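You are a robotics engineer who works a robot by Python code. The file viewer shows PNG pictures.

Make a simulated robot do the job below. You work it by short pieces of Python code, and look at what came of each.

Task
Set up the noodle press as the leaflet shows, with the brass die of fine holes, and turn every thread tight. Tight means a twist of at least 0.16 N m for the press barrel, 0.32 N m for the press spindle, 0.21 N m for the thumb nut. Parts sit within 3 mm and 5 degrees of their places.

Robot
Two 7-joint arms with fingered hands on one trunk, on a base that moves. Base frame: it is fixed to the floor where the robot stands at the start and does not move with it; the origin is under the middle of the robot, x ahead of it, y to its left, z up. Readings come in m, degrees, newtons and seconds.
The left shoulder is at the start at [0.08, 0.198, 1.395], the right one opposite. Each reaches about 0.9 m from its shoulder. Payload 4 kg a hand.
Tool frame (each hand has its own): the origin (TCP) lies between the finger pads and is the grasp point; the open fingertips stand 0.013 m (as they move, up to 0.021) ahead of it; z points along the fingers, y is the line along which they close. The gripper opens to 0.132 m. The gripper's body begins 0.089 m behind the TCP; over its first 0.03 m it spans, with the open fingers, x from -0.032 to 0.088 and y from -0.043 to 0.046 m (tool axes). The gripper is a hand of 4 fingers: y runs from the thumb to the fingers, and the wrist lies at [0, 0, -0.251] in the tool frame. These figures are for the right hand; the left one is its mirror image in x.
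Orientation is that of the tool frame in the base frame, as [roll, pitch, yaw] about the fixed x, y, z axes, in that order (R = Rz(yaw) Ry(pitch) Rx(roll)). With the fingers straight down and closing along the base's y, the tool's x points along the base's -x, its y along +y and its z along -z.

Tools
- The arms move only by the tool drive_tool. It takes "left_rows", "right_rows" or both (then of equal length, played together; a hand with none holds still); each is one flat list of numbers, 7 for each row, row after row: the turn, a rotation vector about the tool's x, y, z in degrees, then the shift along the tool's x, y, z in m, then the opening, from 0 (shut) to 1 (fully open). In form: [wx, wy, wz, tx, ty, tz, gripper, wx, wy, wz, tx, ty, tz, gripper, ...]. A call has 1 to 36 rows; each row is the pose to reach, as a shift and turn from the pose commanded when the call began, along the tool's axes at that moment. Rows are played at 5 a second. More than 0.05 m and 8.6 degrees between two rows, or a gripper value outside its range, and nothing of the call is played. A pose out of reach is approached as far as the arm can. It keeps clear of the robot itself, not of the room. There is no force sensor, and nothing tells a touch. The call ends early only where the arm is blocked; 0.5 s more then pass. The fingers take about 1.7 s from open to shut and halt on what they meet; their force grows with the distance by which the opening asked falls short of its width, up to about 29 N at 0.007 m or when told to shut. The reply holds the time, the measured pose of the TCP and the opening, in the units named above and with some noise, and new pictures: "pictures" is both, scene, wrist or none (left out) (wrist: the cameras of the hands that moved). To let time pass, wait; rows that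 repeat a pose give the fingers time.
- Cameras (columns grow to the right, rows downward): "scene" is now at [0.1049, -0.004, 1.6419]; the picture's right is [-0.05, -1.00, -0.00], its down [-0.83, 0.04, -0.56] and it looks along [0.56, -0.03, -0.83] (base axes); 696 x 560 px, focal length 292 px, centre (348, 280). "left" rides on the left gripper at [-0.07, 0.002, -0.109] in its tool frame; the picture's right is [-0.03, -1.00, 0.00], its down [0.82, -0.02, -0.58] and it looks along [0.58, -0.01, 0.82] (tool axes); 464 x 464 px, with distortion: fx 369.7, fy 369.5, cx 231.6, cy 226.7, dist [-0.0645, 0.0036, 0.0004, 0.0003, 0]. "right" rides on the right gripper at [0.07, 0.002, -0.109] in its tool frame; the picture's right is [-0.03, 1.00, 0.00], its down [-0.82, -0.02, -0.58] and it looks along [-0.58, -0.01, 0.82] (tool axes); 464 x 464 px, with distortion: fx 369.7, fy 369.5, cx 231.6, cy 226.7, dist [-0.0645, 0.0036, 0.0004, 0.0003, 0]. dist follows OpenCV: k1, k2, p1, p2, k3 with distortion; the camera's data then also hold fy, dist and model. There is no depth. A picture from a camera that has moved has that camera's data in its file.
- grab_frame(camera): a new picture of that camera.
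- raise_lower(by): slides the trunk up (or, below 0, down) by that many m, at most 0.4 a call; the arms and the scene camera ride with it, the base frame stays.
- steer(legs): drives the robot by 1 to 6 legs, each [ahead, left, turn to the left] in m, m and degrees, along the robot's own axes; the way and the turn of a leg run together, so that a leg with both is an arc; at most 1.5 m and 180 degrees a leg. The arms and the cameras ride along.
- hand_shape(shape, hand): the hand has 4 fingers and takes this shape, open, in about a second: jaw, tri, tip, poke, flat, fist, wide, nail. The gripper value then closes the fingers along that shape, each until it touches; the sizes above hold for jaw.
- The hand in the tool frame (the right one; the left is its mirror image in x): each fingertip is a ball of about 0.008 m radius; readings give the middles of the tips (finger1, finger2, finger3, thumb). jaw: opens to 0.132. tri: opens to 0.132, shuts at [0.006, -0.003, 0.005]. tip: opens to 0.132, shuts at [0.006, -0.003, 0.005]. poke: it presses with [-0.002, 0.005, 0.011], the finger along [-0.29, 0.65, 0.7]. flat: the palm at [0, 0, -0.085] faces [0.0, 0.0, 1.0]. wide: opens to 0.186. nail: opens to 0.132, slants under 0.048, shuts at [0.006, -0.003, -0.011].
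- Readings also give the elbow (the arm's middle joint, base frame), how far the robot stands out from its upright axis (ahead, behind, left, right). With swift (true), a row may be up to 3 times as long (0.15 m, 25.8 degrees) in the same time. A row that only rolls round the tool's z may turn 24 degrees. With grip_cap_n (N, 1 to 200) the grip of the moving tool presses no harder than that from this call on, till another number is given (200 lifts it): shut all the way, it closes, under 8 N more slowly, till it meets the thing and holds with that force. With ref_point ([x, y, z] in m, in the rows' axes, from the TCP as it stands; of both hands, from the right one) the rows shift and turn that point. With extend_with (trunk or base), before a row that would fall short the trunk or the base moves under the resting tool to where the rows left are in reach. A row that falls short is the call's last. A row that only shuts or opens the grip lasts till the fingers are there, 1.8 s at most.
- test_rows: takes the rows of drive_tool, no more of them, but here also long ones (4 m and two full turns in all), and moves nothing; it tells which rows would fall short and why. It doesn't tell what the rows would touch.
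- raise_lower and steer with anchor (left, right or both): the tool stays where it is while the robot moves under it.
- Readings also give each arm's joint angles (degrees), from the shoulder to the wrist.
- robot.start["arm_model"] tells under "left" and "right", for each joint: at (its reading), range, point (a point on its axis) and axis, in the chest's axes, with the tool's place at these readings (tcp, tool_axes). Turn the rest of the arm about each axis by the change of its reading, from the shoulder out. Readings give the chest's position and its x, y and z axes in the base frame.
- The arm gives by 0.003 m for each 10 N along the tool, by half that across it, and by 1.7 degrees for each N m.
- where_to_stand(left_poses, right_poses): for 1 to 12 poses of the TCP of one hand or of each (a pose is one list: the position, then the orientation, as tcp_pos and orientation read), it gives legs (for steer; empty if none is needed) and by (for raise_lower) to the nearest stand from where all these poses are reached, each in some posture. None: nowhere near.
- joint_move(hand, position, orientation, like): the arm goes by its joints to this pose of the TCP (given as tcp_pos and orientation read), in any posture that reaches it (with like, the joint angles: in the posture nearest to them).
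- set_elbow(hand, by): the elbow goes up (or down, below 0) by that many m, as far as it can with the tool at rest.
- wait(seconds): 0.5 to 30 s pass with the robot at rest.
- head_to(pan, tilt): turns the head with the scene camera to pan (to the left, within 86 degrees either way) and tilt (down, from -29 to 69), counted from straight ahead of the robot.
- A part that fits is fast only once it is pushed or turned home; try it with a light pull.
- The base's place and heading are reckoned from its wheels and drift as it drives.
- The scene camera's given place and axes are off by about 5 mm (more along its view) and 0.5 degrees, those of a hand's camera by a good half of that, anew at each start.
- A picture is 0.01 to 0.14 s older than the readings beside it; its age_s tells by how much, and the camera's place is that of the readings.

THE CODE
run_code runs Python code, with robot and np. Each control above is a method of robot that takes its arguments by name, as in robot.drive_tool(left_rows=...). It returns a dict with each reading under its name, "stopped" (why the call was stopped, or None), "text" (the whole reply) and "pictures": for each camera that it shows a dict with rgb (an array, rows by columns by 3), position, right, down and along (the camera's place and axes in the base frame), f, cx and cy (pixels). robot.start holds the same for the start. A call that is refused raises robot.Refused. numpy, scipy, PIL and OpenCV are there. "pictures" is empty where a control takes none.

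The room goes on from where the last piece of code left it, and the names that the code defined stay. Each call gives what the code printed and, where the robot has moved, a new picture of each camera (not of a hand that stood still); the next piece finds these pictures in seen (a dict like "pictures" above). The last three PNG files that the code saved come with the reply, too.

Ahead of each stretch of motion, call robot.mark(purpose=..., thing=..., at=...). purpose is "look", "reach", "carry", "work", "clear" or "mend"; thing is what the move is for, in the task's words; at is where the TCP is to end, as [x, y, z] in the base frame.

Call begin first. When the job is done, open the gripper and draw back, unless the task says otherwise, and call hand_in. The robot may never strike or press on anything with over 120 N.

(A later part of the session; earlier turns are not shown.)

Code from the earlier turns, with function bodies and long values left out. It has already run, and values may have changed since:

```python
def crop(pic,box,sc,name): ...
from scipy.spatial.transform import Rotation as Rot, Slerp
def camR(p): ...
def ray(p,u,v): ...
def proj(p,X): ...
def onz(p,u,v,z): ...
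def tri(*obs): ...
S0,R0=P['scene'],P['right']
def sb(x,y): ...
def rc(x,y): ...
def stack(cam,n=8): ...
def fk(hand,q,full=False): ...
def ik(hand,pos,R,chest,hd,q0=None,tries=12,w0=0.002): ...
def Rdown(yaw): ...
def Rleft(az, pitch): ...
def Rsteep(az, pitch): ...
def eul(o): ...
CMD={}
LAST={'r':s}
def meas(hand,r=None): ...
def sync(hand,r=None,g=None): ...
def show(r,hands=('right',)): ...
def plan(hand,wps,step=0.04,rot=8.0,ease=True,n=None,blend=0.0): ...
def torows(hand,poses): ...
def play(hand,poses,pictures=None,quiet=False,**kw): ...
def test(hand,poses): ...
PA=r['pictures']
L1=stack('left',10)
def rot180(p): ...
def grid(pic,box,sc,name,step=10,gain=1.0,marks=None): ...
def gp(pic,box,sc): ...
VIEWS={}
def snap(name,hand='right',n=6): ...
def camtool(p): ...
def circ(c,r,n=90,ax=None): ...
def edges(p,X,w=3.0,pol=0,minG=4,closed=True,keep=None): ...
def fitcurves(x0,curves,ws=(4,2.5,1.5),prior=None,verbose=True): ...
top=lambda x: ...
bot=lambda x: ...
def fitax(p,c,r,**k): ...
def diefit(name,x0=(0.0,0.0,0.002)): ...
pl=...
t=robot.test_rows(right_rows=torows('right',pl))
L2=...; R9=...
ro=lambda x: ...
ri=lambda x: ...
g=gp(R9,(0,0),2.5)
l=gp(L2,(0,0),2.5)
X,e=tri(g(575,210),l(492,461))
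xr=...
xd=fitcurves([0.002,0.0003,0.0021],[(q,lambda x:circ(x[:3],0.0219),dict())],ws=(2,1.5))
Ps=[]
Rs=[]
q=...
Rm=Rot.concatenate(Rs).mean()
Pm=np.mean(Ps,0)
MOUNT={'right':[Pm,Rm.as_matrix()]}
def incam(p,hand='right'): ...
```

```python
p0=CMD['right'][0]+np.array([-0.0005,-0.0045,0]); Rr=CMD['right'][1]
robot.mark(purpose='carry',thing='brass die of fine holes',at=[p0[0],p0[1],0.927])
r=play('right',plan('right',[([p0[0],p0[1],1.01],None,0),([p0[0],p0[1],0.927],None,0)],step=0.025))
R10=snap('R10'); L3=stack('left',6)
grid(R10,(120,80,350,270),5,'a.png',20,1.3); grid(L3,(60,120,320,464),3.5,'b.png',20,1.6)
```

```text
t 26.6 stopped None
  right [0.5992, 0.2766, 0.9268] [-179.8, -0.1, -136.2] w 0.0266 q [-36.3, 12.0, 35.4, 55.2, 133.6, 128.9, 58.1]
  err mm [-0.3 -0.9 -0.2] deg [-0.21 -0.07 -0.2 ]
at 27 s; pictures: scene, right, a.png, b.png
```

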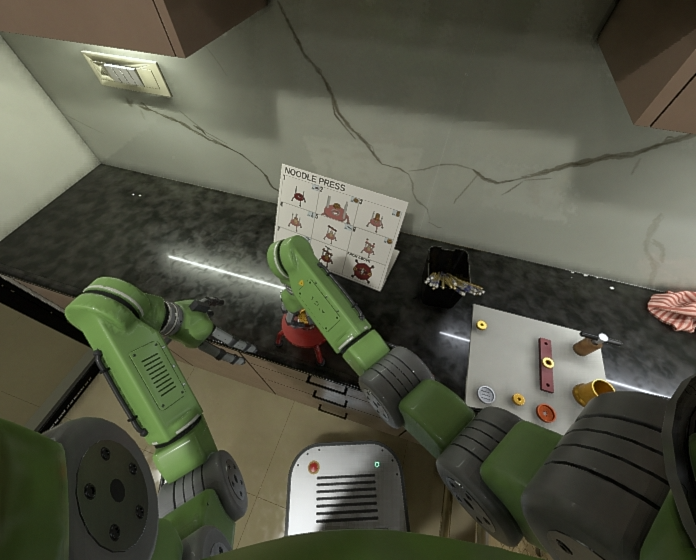

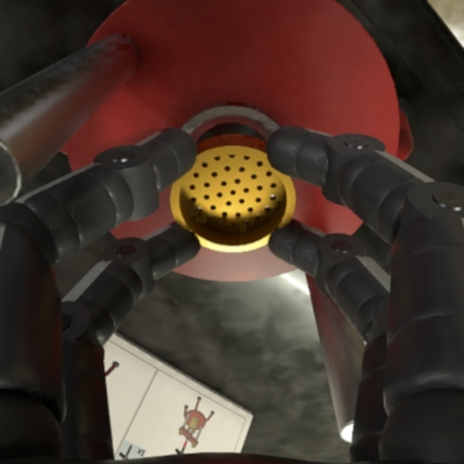

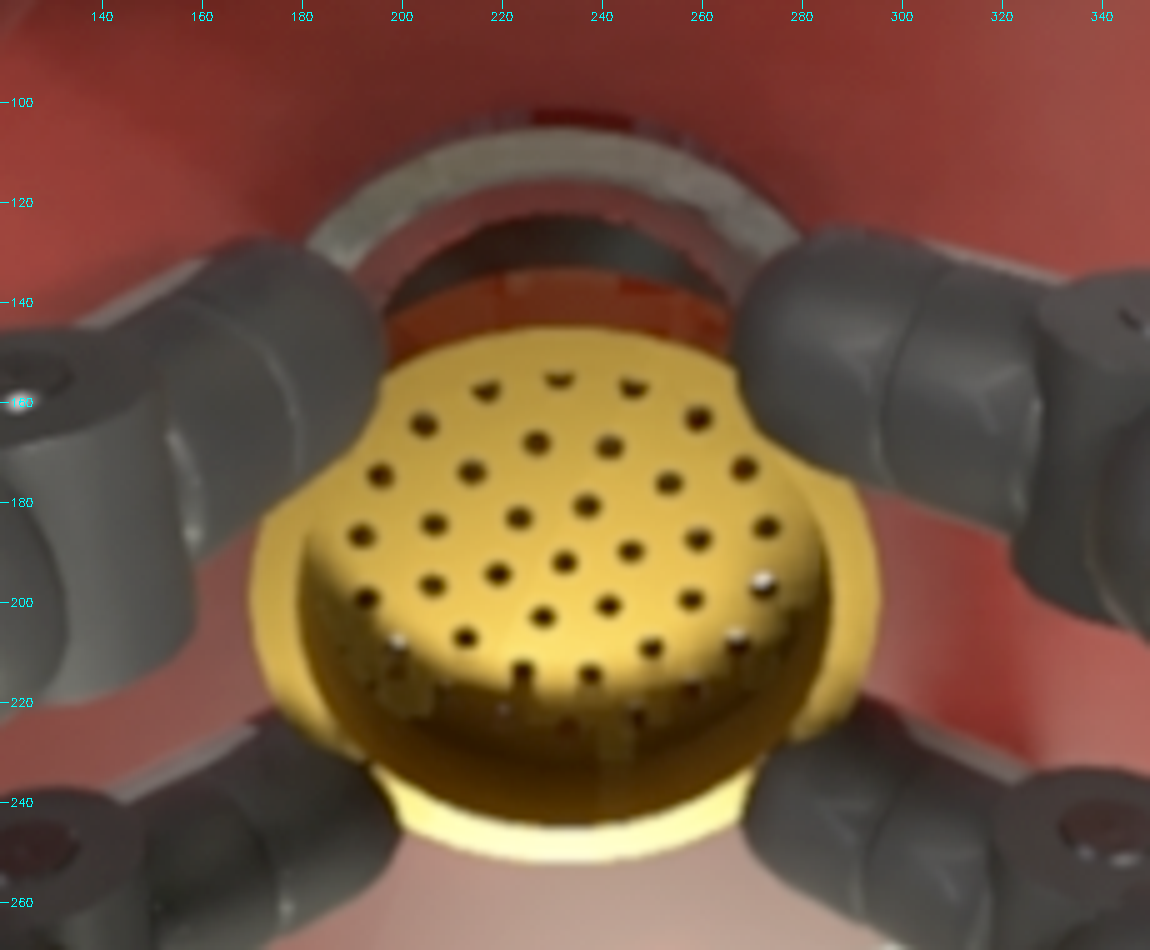

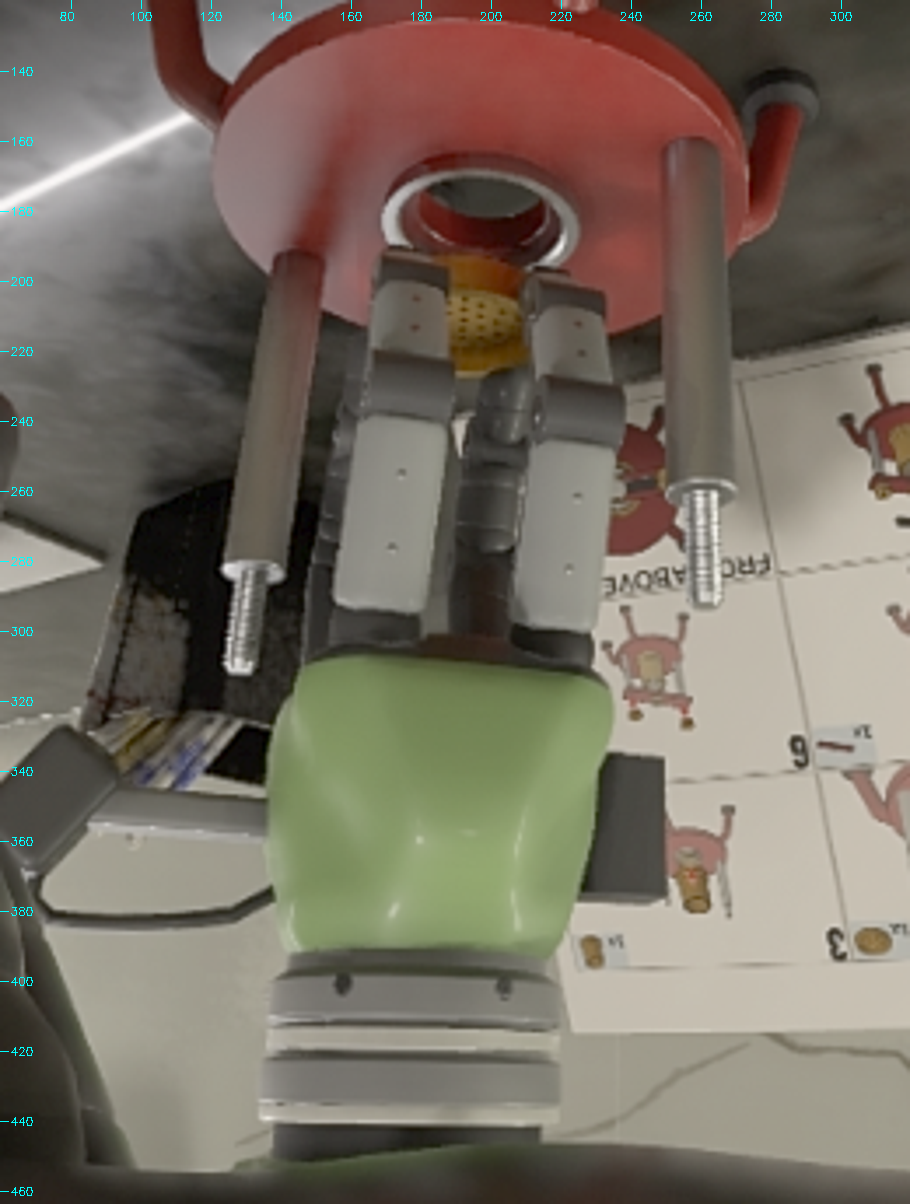

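```python
ZR=0.8935
k9=lambda uv:(uv[:,1]<125)&~((uv[:,1]>55)&(uv[:,1]<95))&(uv[:,1]>3)&~((uv[:,0]<170)&(uv[:,1]<50))
xp=fitcurves([0.6005,0.2779,0.0735],[(R9,lambda x:circ([x[0],x[1],ZR-0.0055],x[2],180),dict(keep=k9))],ws=(5,3,1.5))
xl=fitcurves([0.603,0.2787,0.0735,ZR-0.0055],[(L2,lambda x:circ([x[0],x[1],ZR-0.0055],x[2],180),dict(keep=lambda uv:(uv[:,1]>160)&(uv[:,0]<245)|((uv[:,1]<150)&(uv[:,0]>160))))],ws=(4,2,1.5))
RP=xp[2]
kr=lambda uv:(uv[:,1]<126)
kp=lambda uv:((uv[:,1]<100)&(uv[:,0]>300))|((uv[:,1]>270)&(uv[:,0]>195)&(uv[:,0]<285))|((uv[:,1]<30)&(uv[:,0]<140))
cur=[(R10,lambda x:circ(x[:3],0.0266,180),dict(keep=kr,pol=-1)),(R10,lambda x:circ(x[:3],0.0221,180),dict(keep=kr,pol=1)),(R10,lambda x:circ(x[:3]-[0,0,0.0055],RP,180),dict(keep=kp))]
x=fitcurves([0.6005,0.2779,ZR],cur,ws=(5,3,1.5))
grid(R10,(40,0,440,300),3,'a.png',20,1.3,np.vstack([proj(R10,c[1](x)) for c in cur]))
def tool2base(p,xt,hand='right'):
    # through the picture's own camera pose, so that its noise cancels
    Rt=camR(p)@MOUNT[hand][1].T; return p['position']+Rt@(np.array(xt)-MOUNT[hand][0])
xd=fitcurves([0.0006,0.0013,0.0018],[(incam(R10),lambda x:circ(x[:3],0.0219),dict(pol=-1,keep=lambda uv:(abs(uv[:,0]-232)<33)|(abs(uv[:,1]-197)<17)))],ws=(2,1.5))
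d=tool2base(R10,xd+[0,0,0.01]); print('die bottom',d,'ring',x,'delta',(x-d)*1000)
```

```text
fit [0.6005 0.2781 0.0726] med px 0.1 n [31]
fit [0.6041 0.2787 0.0725 0.888 ] med px 0.1 n [105]
fit [0.6003 0.2781 0.8908] med px 0.6 n [48, 22, 44]
fit [0.0006 0.0012 0.0018] med px 0.12 n [51]
die bottom [0.5984 0.2771 0.9148] ring [0.6003 0.2781 0.8908] delta [  1.912    0.9129 -23.9712]
at 27 s; pictures: a.png
```

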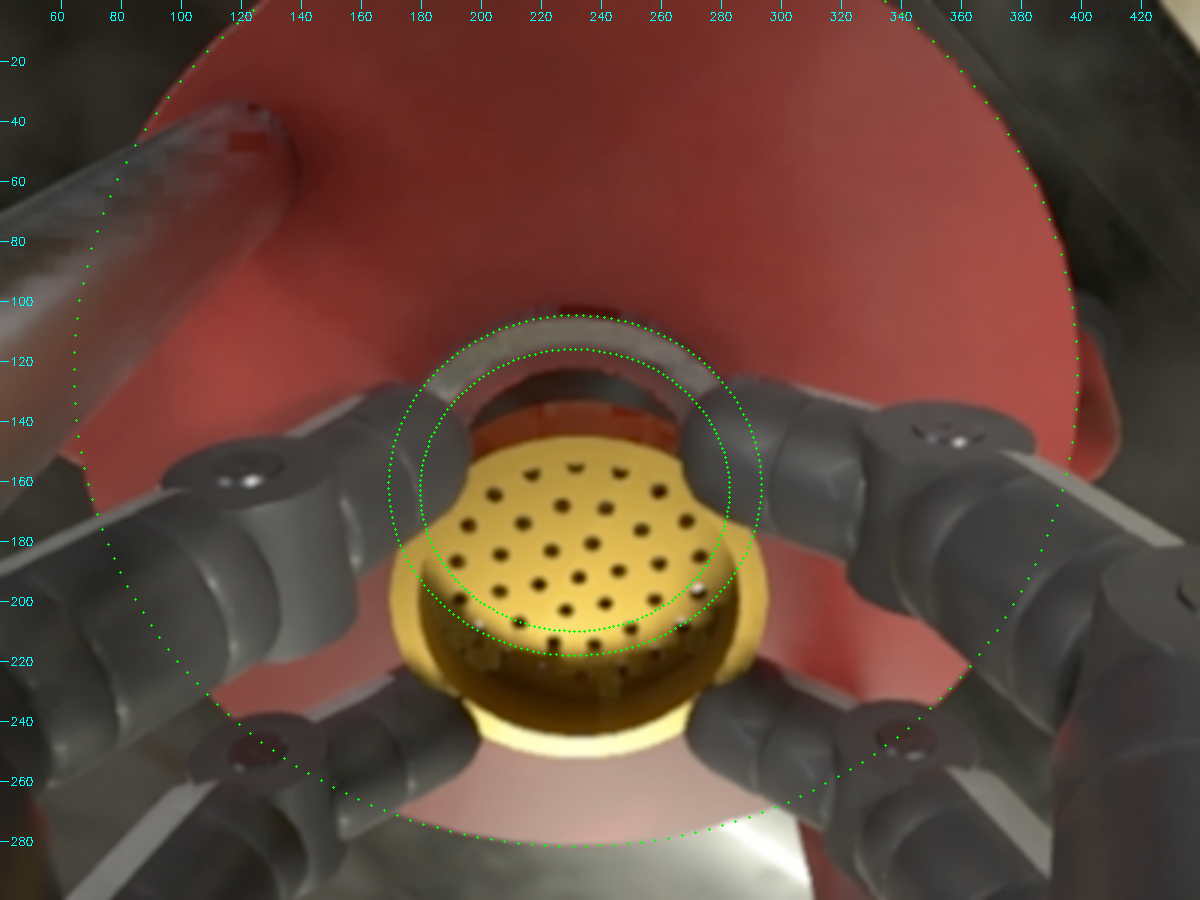

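```python
def shifted(p,d,w=None):
    q=dict(p); q['position']=np.array(p['position'])+d
    if w is not None:
        R=Rot.from_rotvec(w).as_matrix()
        for k in ('right','down','along'): q[k]=R@p[k]
    return q
print(L1['position'],L2['position'],L3['position'])
d10=tool2base(R10,xd); d9=tool2base(R9,xd)
for nm,L,d,box,kb,kt in [('L3',L3,d10,(170,180,230,235),lambda uv:(abs(uv[:,0]-197)<8)&(uv[:,1]<203),lambda uv:(abs(uv[:,0]-197)<8)),('L2',L2,d9,(165,310,225,365),None,None)]:
    grid(L,box,16,'a.png' if nm=='L3' else 'b.png',10,1.5,np.r_[proj(L,circ(d,0.0219)),proj(L,circ(d-[0,0,0.01],0.0219)),[proj(L,d-[0,0,0.0075])]])
```

```text
[0.3715 0.446  1.0999] [0.3707 0.4457 1.0999] [0.3706 0.4457 1.0999]
at 27 s; pictures: a.png, b.png
```

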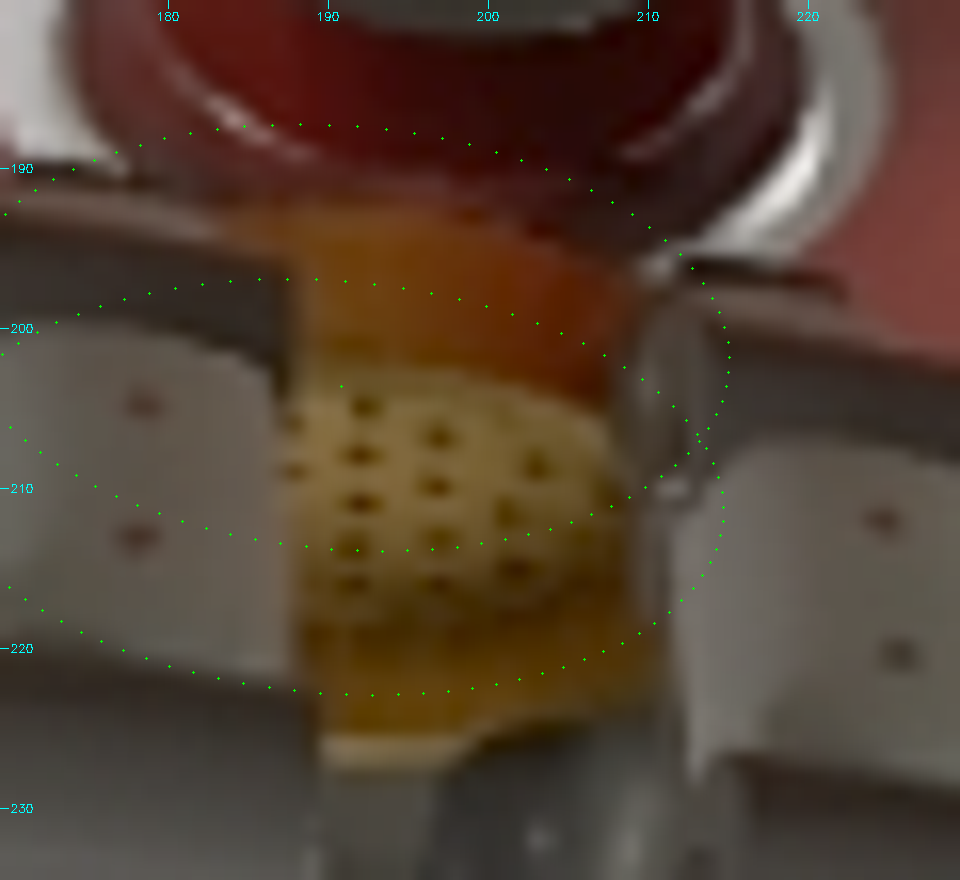

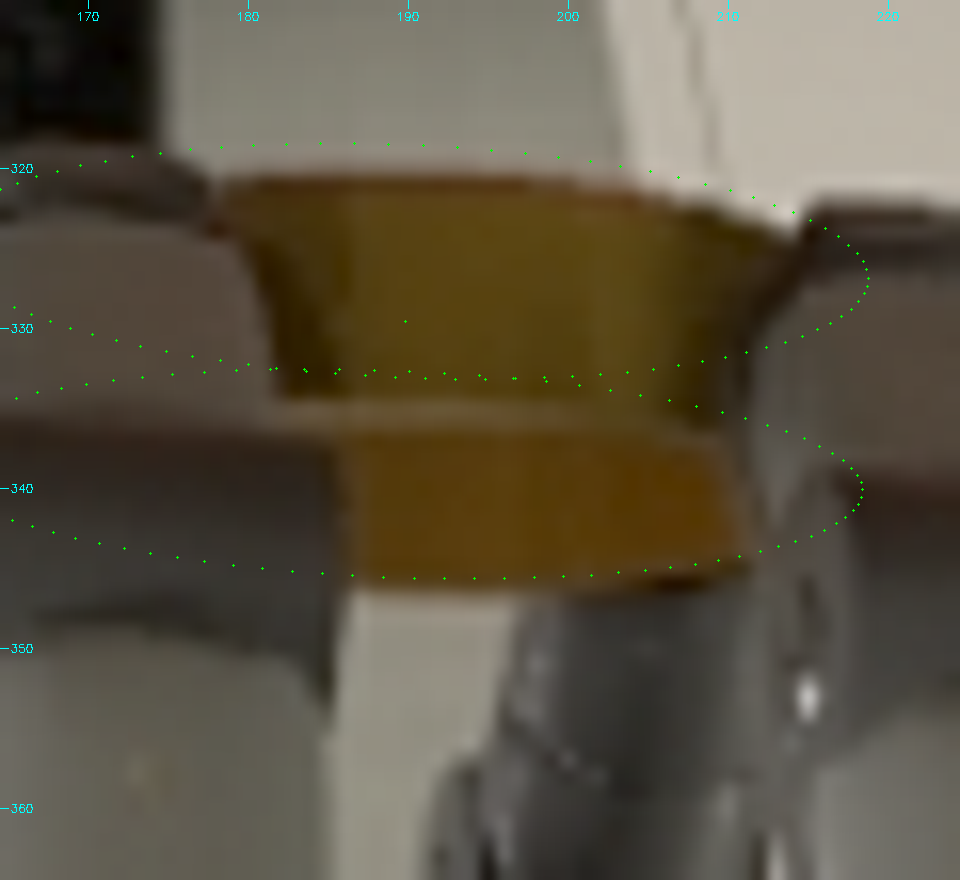

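```python
p0=CMD['right'][0]+np.array([0.0025,0.0016,-0.022])
robot.mark(purpose='carry',thing='brass die of fine holes',at=list(p0))
r=play('right',plan('right',[(p0,None,0)],step=0.008))
R11=snap('R11'); L4=stack('left',6)
k=1.02
kr=lambda uv:(abs(uv[:,0]-232)<35)&(uv[:,1]<150)
kp=lambda uv:((uv[:,1]<110)&(uv[:,0]>300))|((uv[:,1]>290)&(uv[:,0]>170)&(uv[:,0]<300))|((uv[:,1]<40)&(uv[:,0]<170))
cur=[(R11,lambda x:circ(x[:3],0.0266*k,180),dict(keep=kr,pol=-1)),(R11,lambda x:circ(x[:3]-[0,0,0.0055],RP*k,180),dict(keep=kp))]
x=fitcurves([0.6011,0.2789,0.8885],cur,ws=(5,3,1.5))
d=tool2base(R11,xd+[0,0,0.01]); print('die bottom',d,'ring',x,'delta',(x-d)*1000)
grid(R11,(150,100,320,270),7,'a.png',10,1.4,np.r_[proj(R11,circ(x,0.0266*k)),proj(R11,circ(x,0.0221*k)),proj(R11,circ(d,0.0219,40))]); grid(L4,(155,150,240,225),13,'b.png',10,1.6)
```

```text
t 28.2 stopped None
  right [0.6023, 0.2791, 0.9043] [-179.8, -0.1, -136.2] w 0.0265 q [-36.1, 13.6, 31.3, 54.4, 136.9, 123.5, 61.3]
  err mm [ 0.3  0.  -0.7] deg [-0.21 -0.07 -0.2 ]
fit [0.602  0.2807 0.8867] med px 0.24 n [25, 44]
die bottom [0.601  0.2788 0.8906] ring [0.602  0.2807 0.8867] delta [ 0.9143  1.8884 -3.9424]
at 28 s; pictures: scene, right, a.png, b.png
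```

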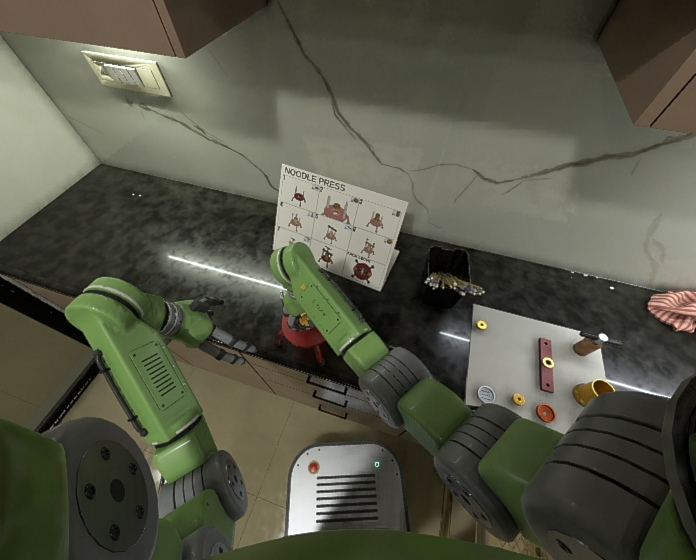

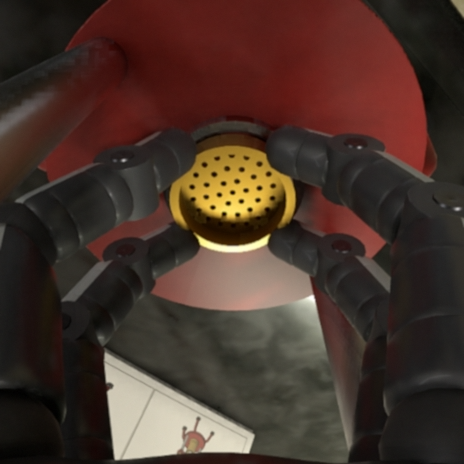

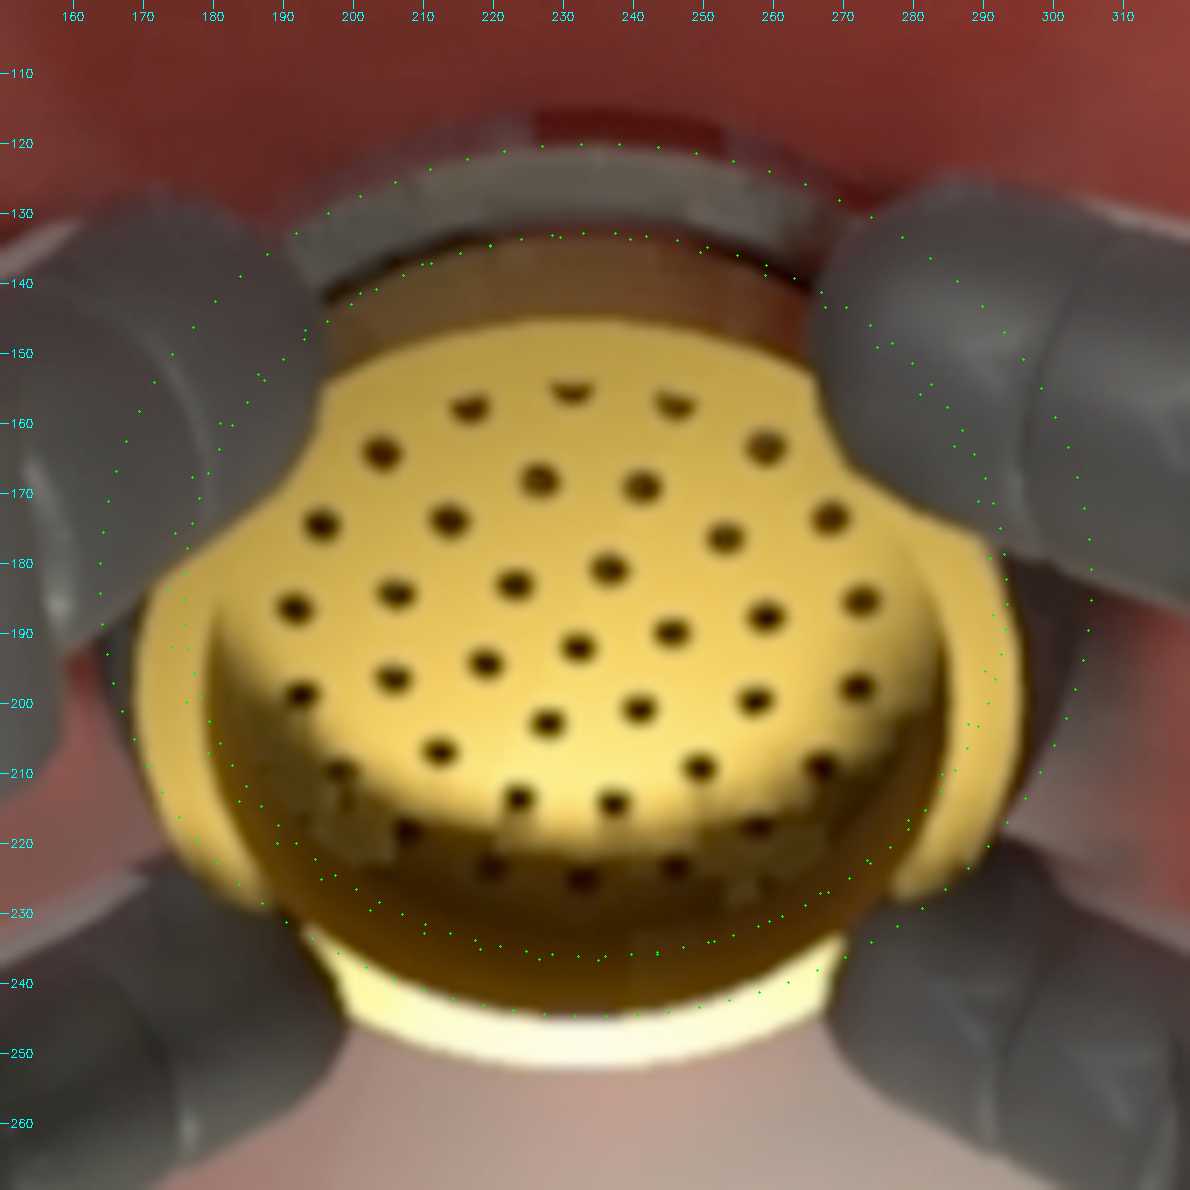

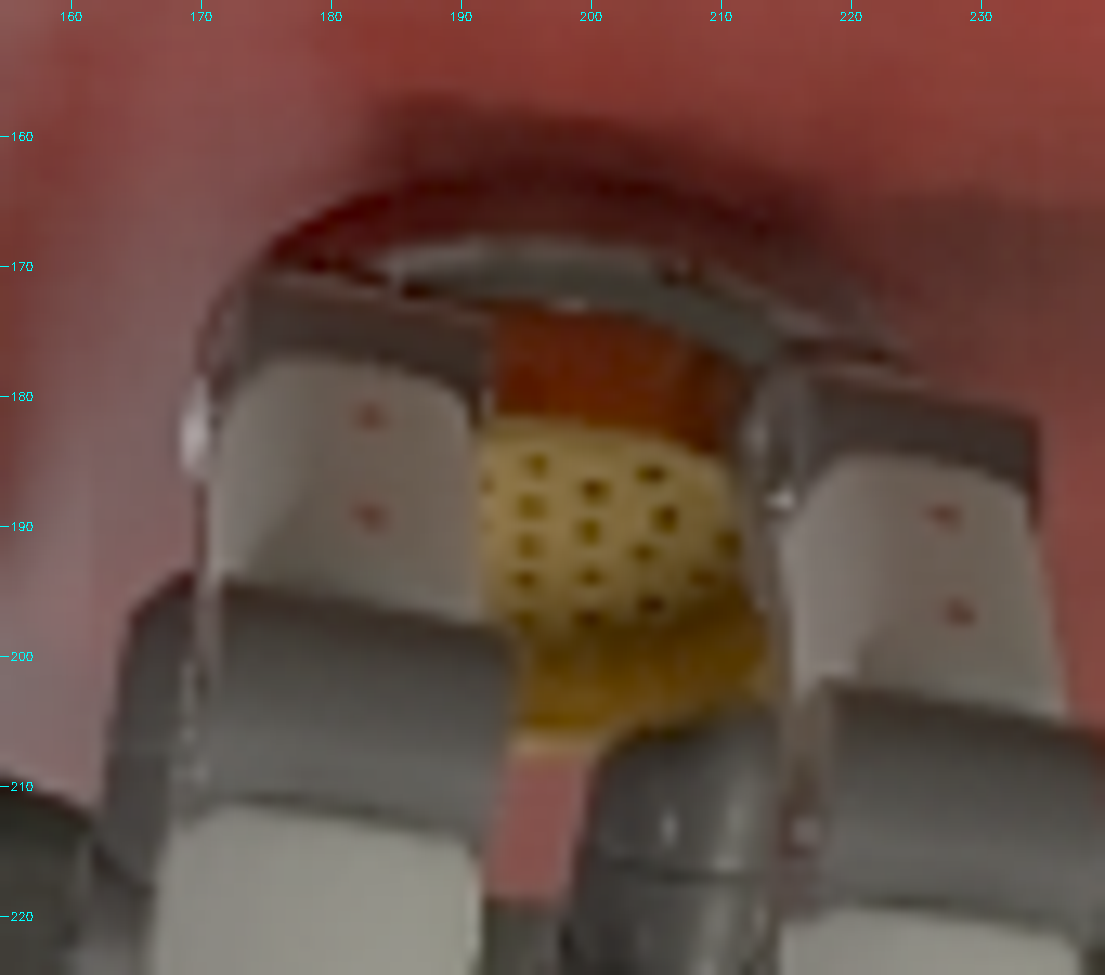

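```python
p0=CMD['right'][0]+np.array([0.0009,0.0017,-0.0015]); p1=p0-[0,0,0.003]
robot.mark(purpose='carry',thing='brass die of fine holes',at=list(p1))
r=play('right',[(p0,Rr,0),(p0-[0,0,0.0015],Rr,0),(p1,Rr,0)])
R12=snap('R12'); L5=stack('left',6)
cur=[(R12,lambda x:circ(x[:3],0.0266*k,180),dict(keep=kr,pol=-1)),(R12,lambda x:circ(x[:3]-[0,0,0.0055],RP*k,180),dict(keep=kp))]
x=fitcurves([0.602,0.2807,0.8867],cur,ws=(5,3,1.5))
xd=fitcurves(xd,[(incam(R12),lambda x:circ(x[:3],0.0219),dict(pol=-1,keep=lambda uv:(abs(uv[:,0]-232)<33)|(abs(uv[:,1]-197)<17)))],ws=(3,1.5))
d=tool2base(R12,xd+[0,0,0.01]); print('die bottom',d,'ring',x,'delta',(x-d)*1000)
grid(R12,(150,100,320,270),7,'a.png',10,1.4,np.r_[proj(R12,circ(x,0.0266*k)),proj(R12,circ(x,0.0221*k))]); grid(L5,(155,150,240,225),13,'b.png',10,1.6)
```

```text
t 29.3 stopped None
  right [0.604, 0.2799, 0.9018] [-179.9, -0.1, -136.3] w 0.0269 q [-36.0, 14.2, 30.6, 54.1, 137.5, 122.6, 61.7]
  err mm [ 1.1 -0.9  1.3] deg [-0.14  0.   -0.3 ]
fit [0.6027 0.28   0.8882] med px 0.33 n [26, 47]
fit [0.0008 0.0011 0.0013] med px 0.11 n [50]
die bottom [0.6034 0.2796 0.8912] ring [0.6027 0.28   0.8882] delta [-0.6195  0.3617 -3.0447]
at 29 s; pictures: scene, a.png, b.png
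```

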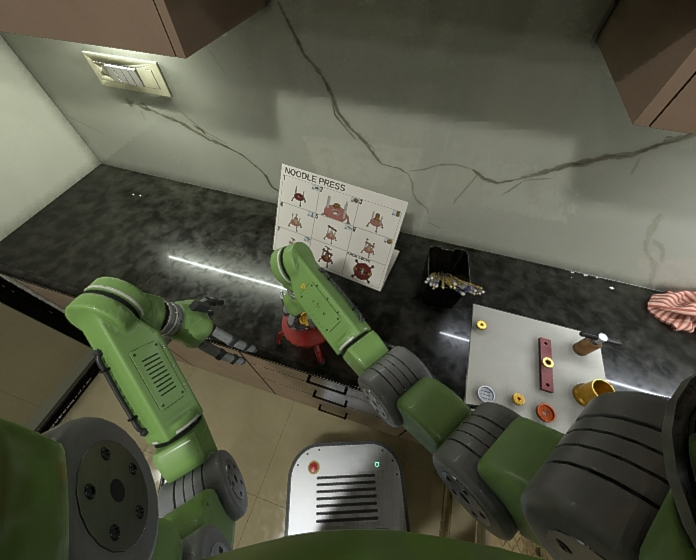

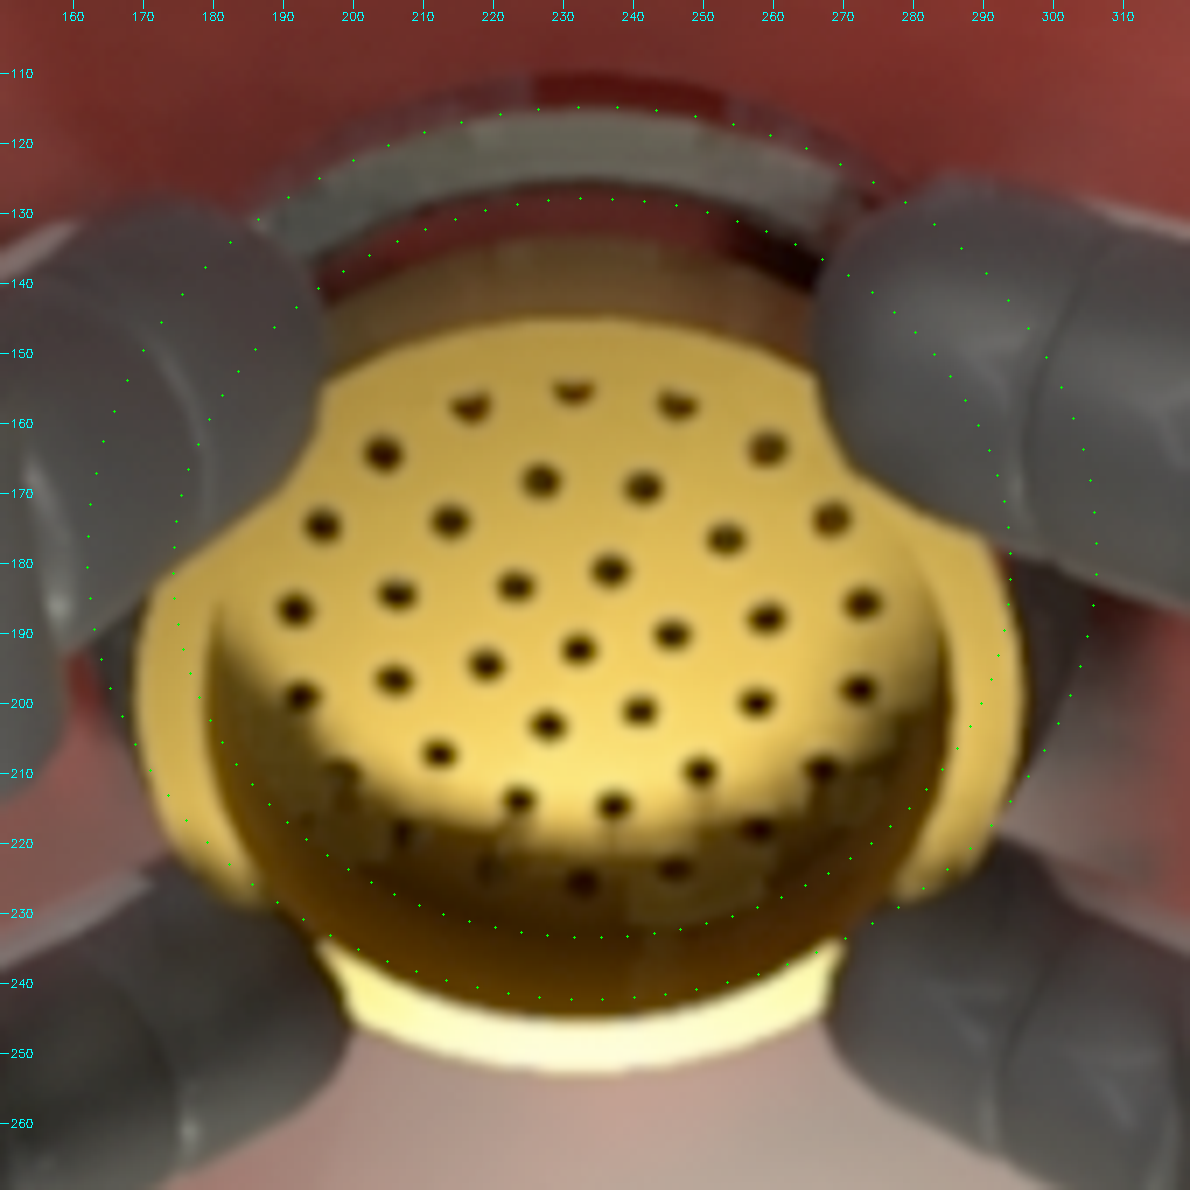

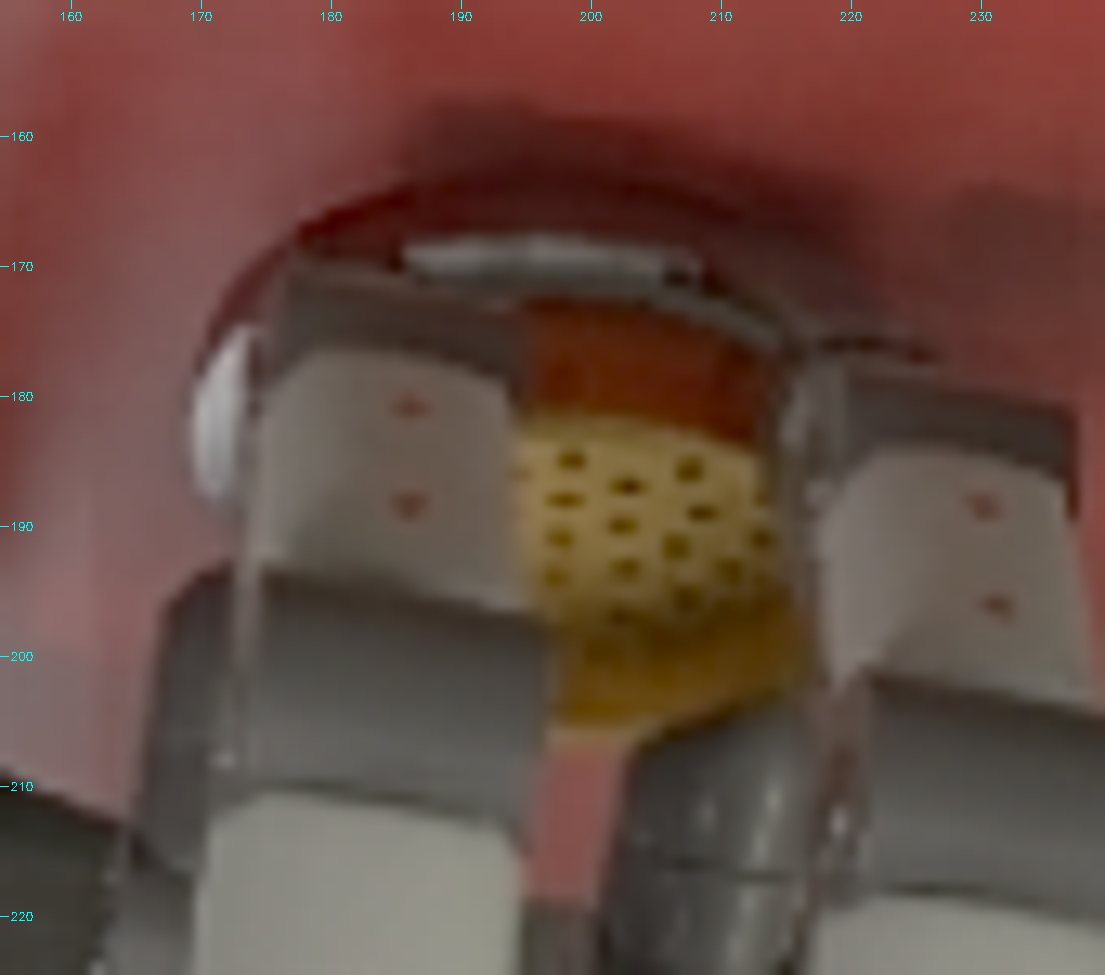

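```python
p0=CMD['right'][0]+np.array([-0.0009,-0.0006,0.0015])
robot.mark(purpose='carry',thing='brass die of fine holes',at=list(p0))
r=play('right',[(p0,Rr,0),(p0,Rr,0)],quiet=True)
L6=stack('left',4); R13=snap('R13',n=4)
grid(R13,(150,100,320,270),6,'a.png',10,1.4); grid(L6,(155,150,240,225),12,'b.png',10,1.6)
show(r)
```

```text
t 30.2 stopped None
  right [0.6037, 0.2796, 0.9018] [-179.8, -0.1, -136.3] w 0.0272 q [-36.1, 13.9, 30.8, 54.3, 137.3, 122.7, 61.7]
at 30 s; pictures: scene, a.png, b.png
```

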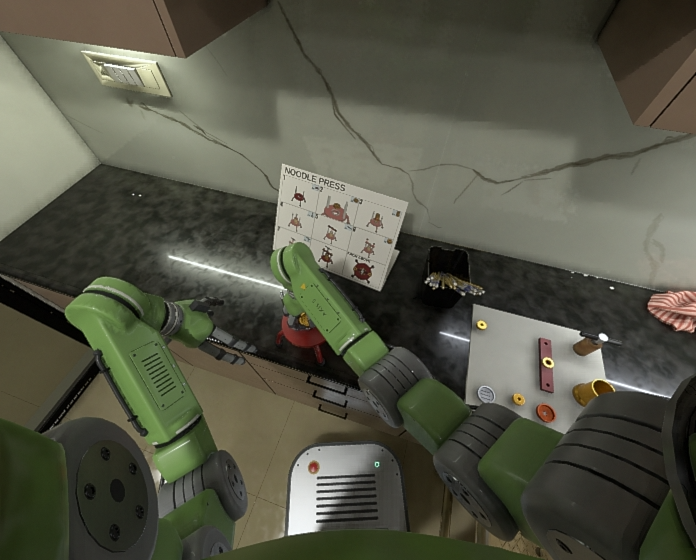

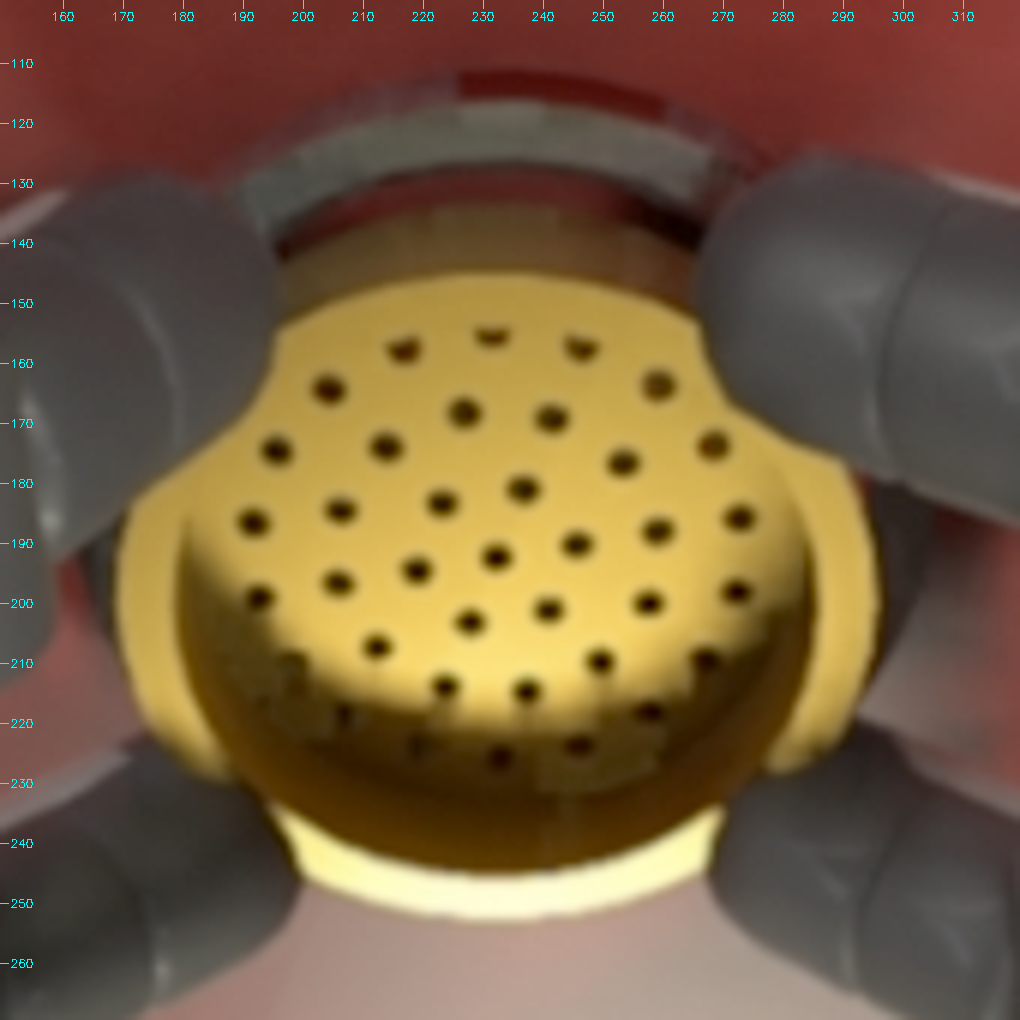

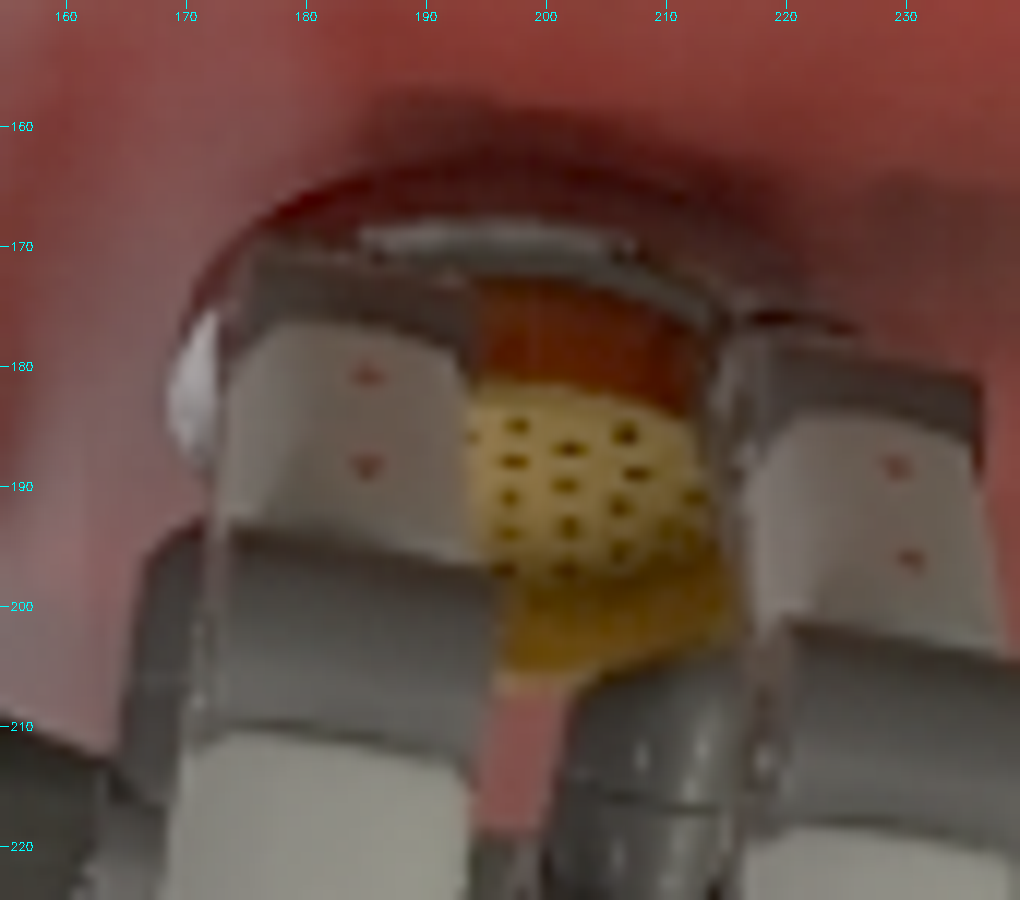

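```python
p0=CMD['right'][0]
robot.mark(purpose='clear',thing='brass die of fine holes',at=list(p0+[0,0,0.02]))
r=play('right',[(p0,Rr,0.25),(p0,Rr,0.31),(p0+[0,0,0.006],Rr,0.32),(p0+[0,0,0.02],Rr,0.32)])
R14=snap('R14'); L7=stack('left',6)
grid(R14,(140,70,330,260),6,'a.png',10,1.4); grid(L7,(155,150,240,225),12,'b.png',10,1.6)
```

```text
t 32.1 stopped None
  right [0.6022, 0.2778, 0.9207] [-179.8, -0.1, -135.8] w 0.042 q [-36.1, 12.7, 33.9, 55.0, 134.7, 127.1, 58.6]
  err mm [ 0.2 -2.4 -1.3] deg [-0.21 -0.07  0.2 ]
at 32 s; pictures: scene, right, a.png, b.png
```

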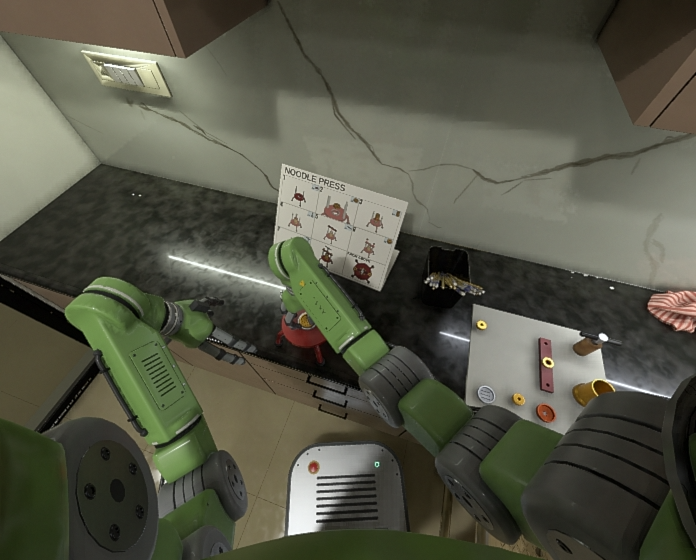

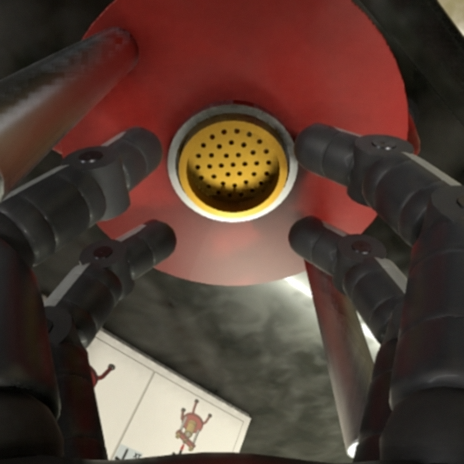

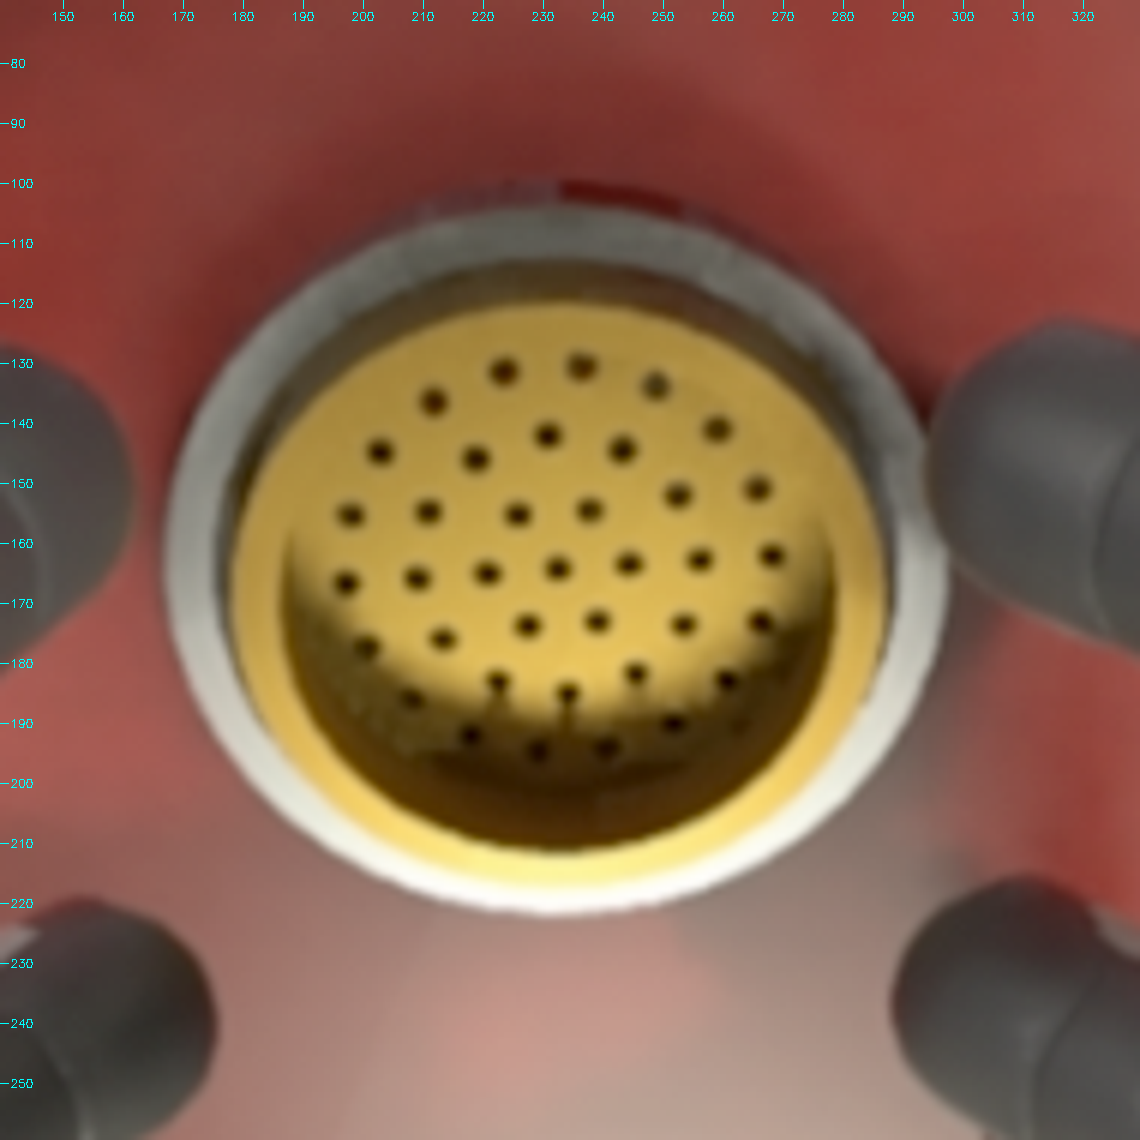

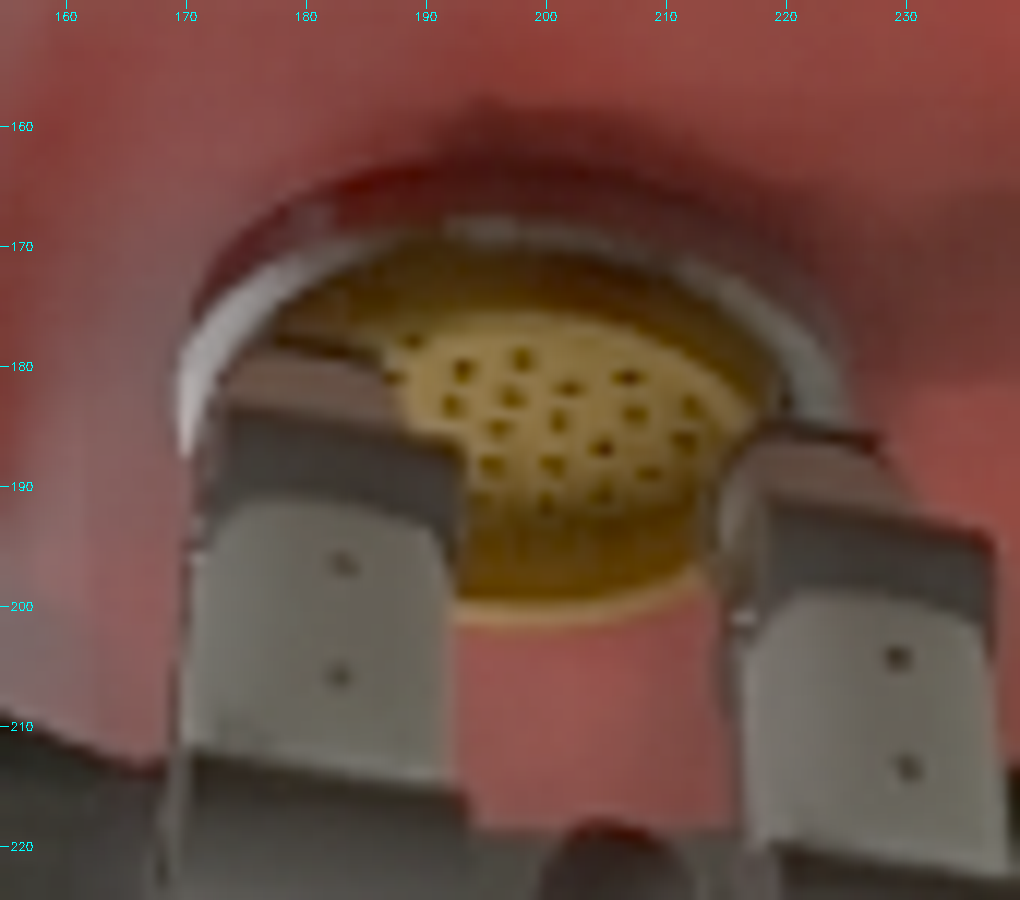

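```python
f=lambda x:circ(x[:3],0.0219,ax=np.array([x[3],x[4],1.]))
c0=onz(R14,232.5,168,0.894)
xdie=fitcurves([*c0,0,0],[(R14,f,dict(keep=lambda uv:uv[:,1]<190,pol=-1)),(R14,lambda x:circ(x[:3],0.0219*0.835,ax=np.array([x[3],x[4],1.])),dict(keep=lambda uv:uv[:,1]>175,pol=1))],ws=(3,2,1.5))
xring=fitcurves([c0[0],c0[1],0.8895],[(R14,lambda x:circ(x[:3],0.0272),dict(pol=-1,keep=lambda uv:uv[:,0]<290))],ws=(4,2,1.5))
print('die-ring',(xdie[:3]-xring)*1000)
LA=PA['left']; la=gp(LA,(0,0),2.5)
grid(LA,(70,235,290,360),6,'a.png',10,1.2)
grid(R0,(40,290,160,464),6,'b.png',10,1.2)
S5=stack('scene',8); grid(S5,(460,295,630,440),7,'c.png',10,1.1)
```

```text
fit [ 0.6007  0.2784  0.8969  0.001  -0.0082] med px 0.15 n [53, 44]
fit [0.6019 0.2792 0.8895] med px 0.09 n [76]
die-ring [-1.1329 -0.8044  7.4115]
at 32 s; pictures: a.png, b.png, c.png
```

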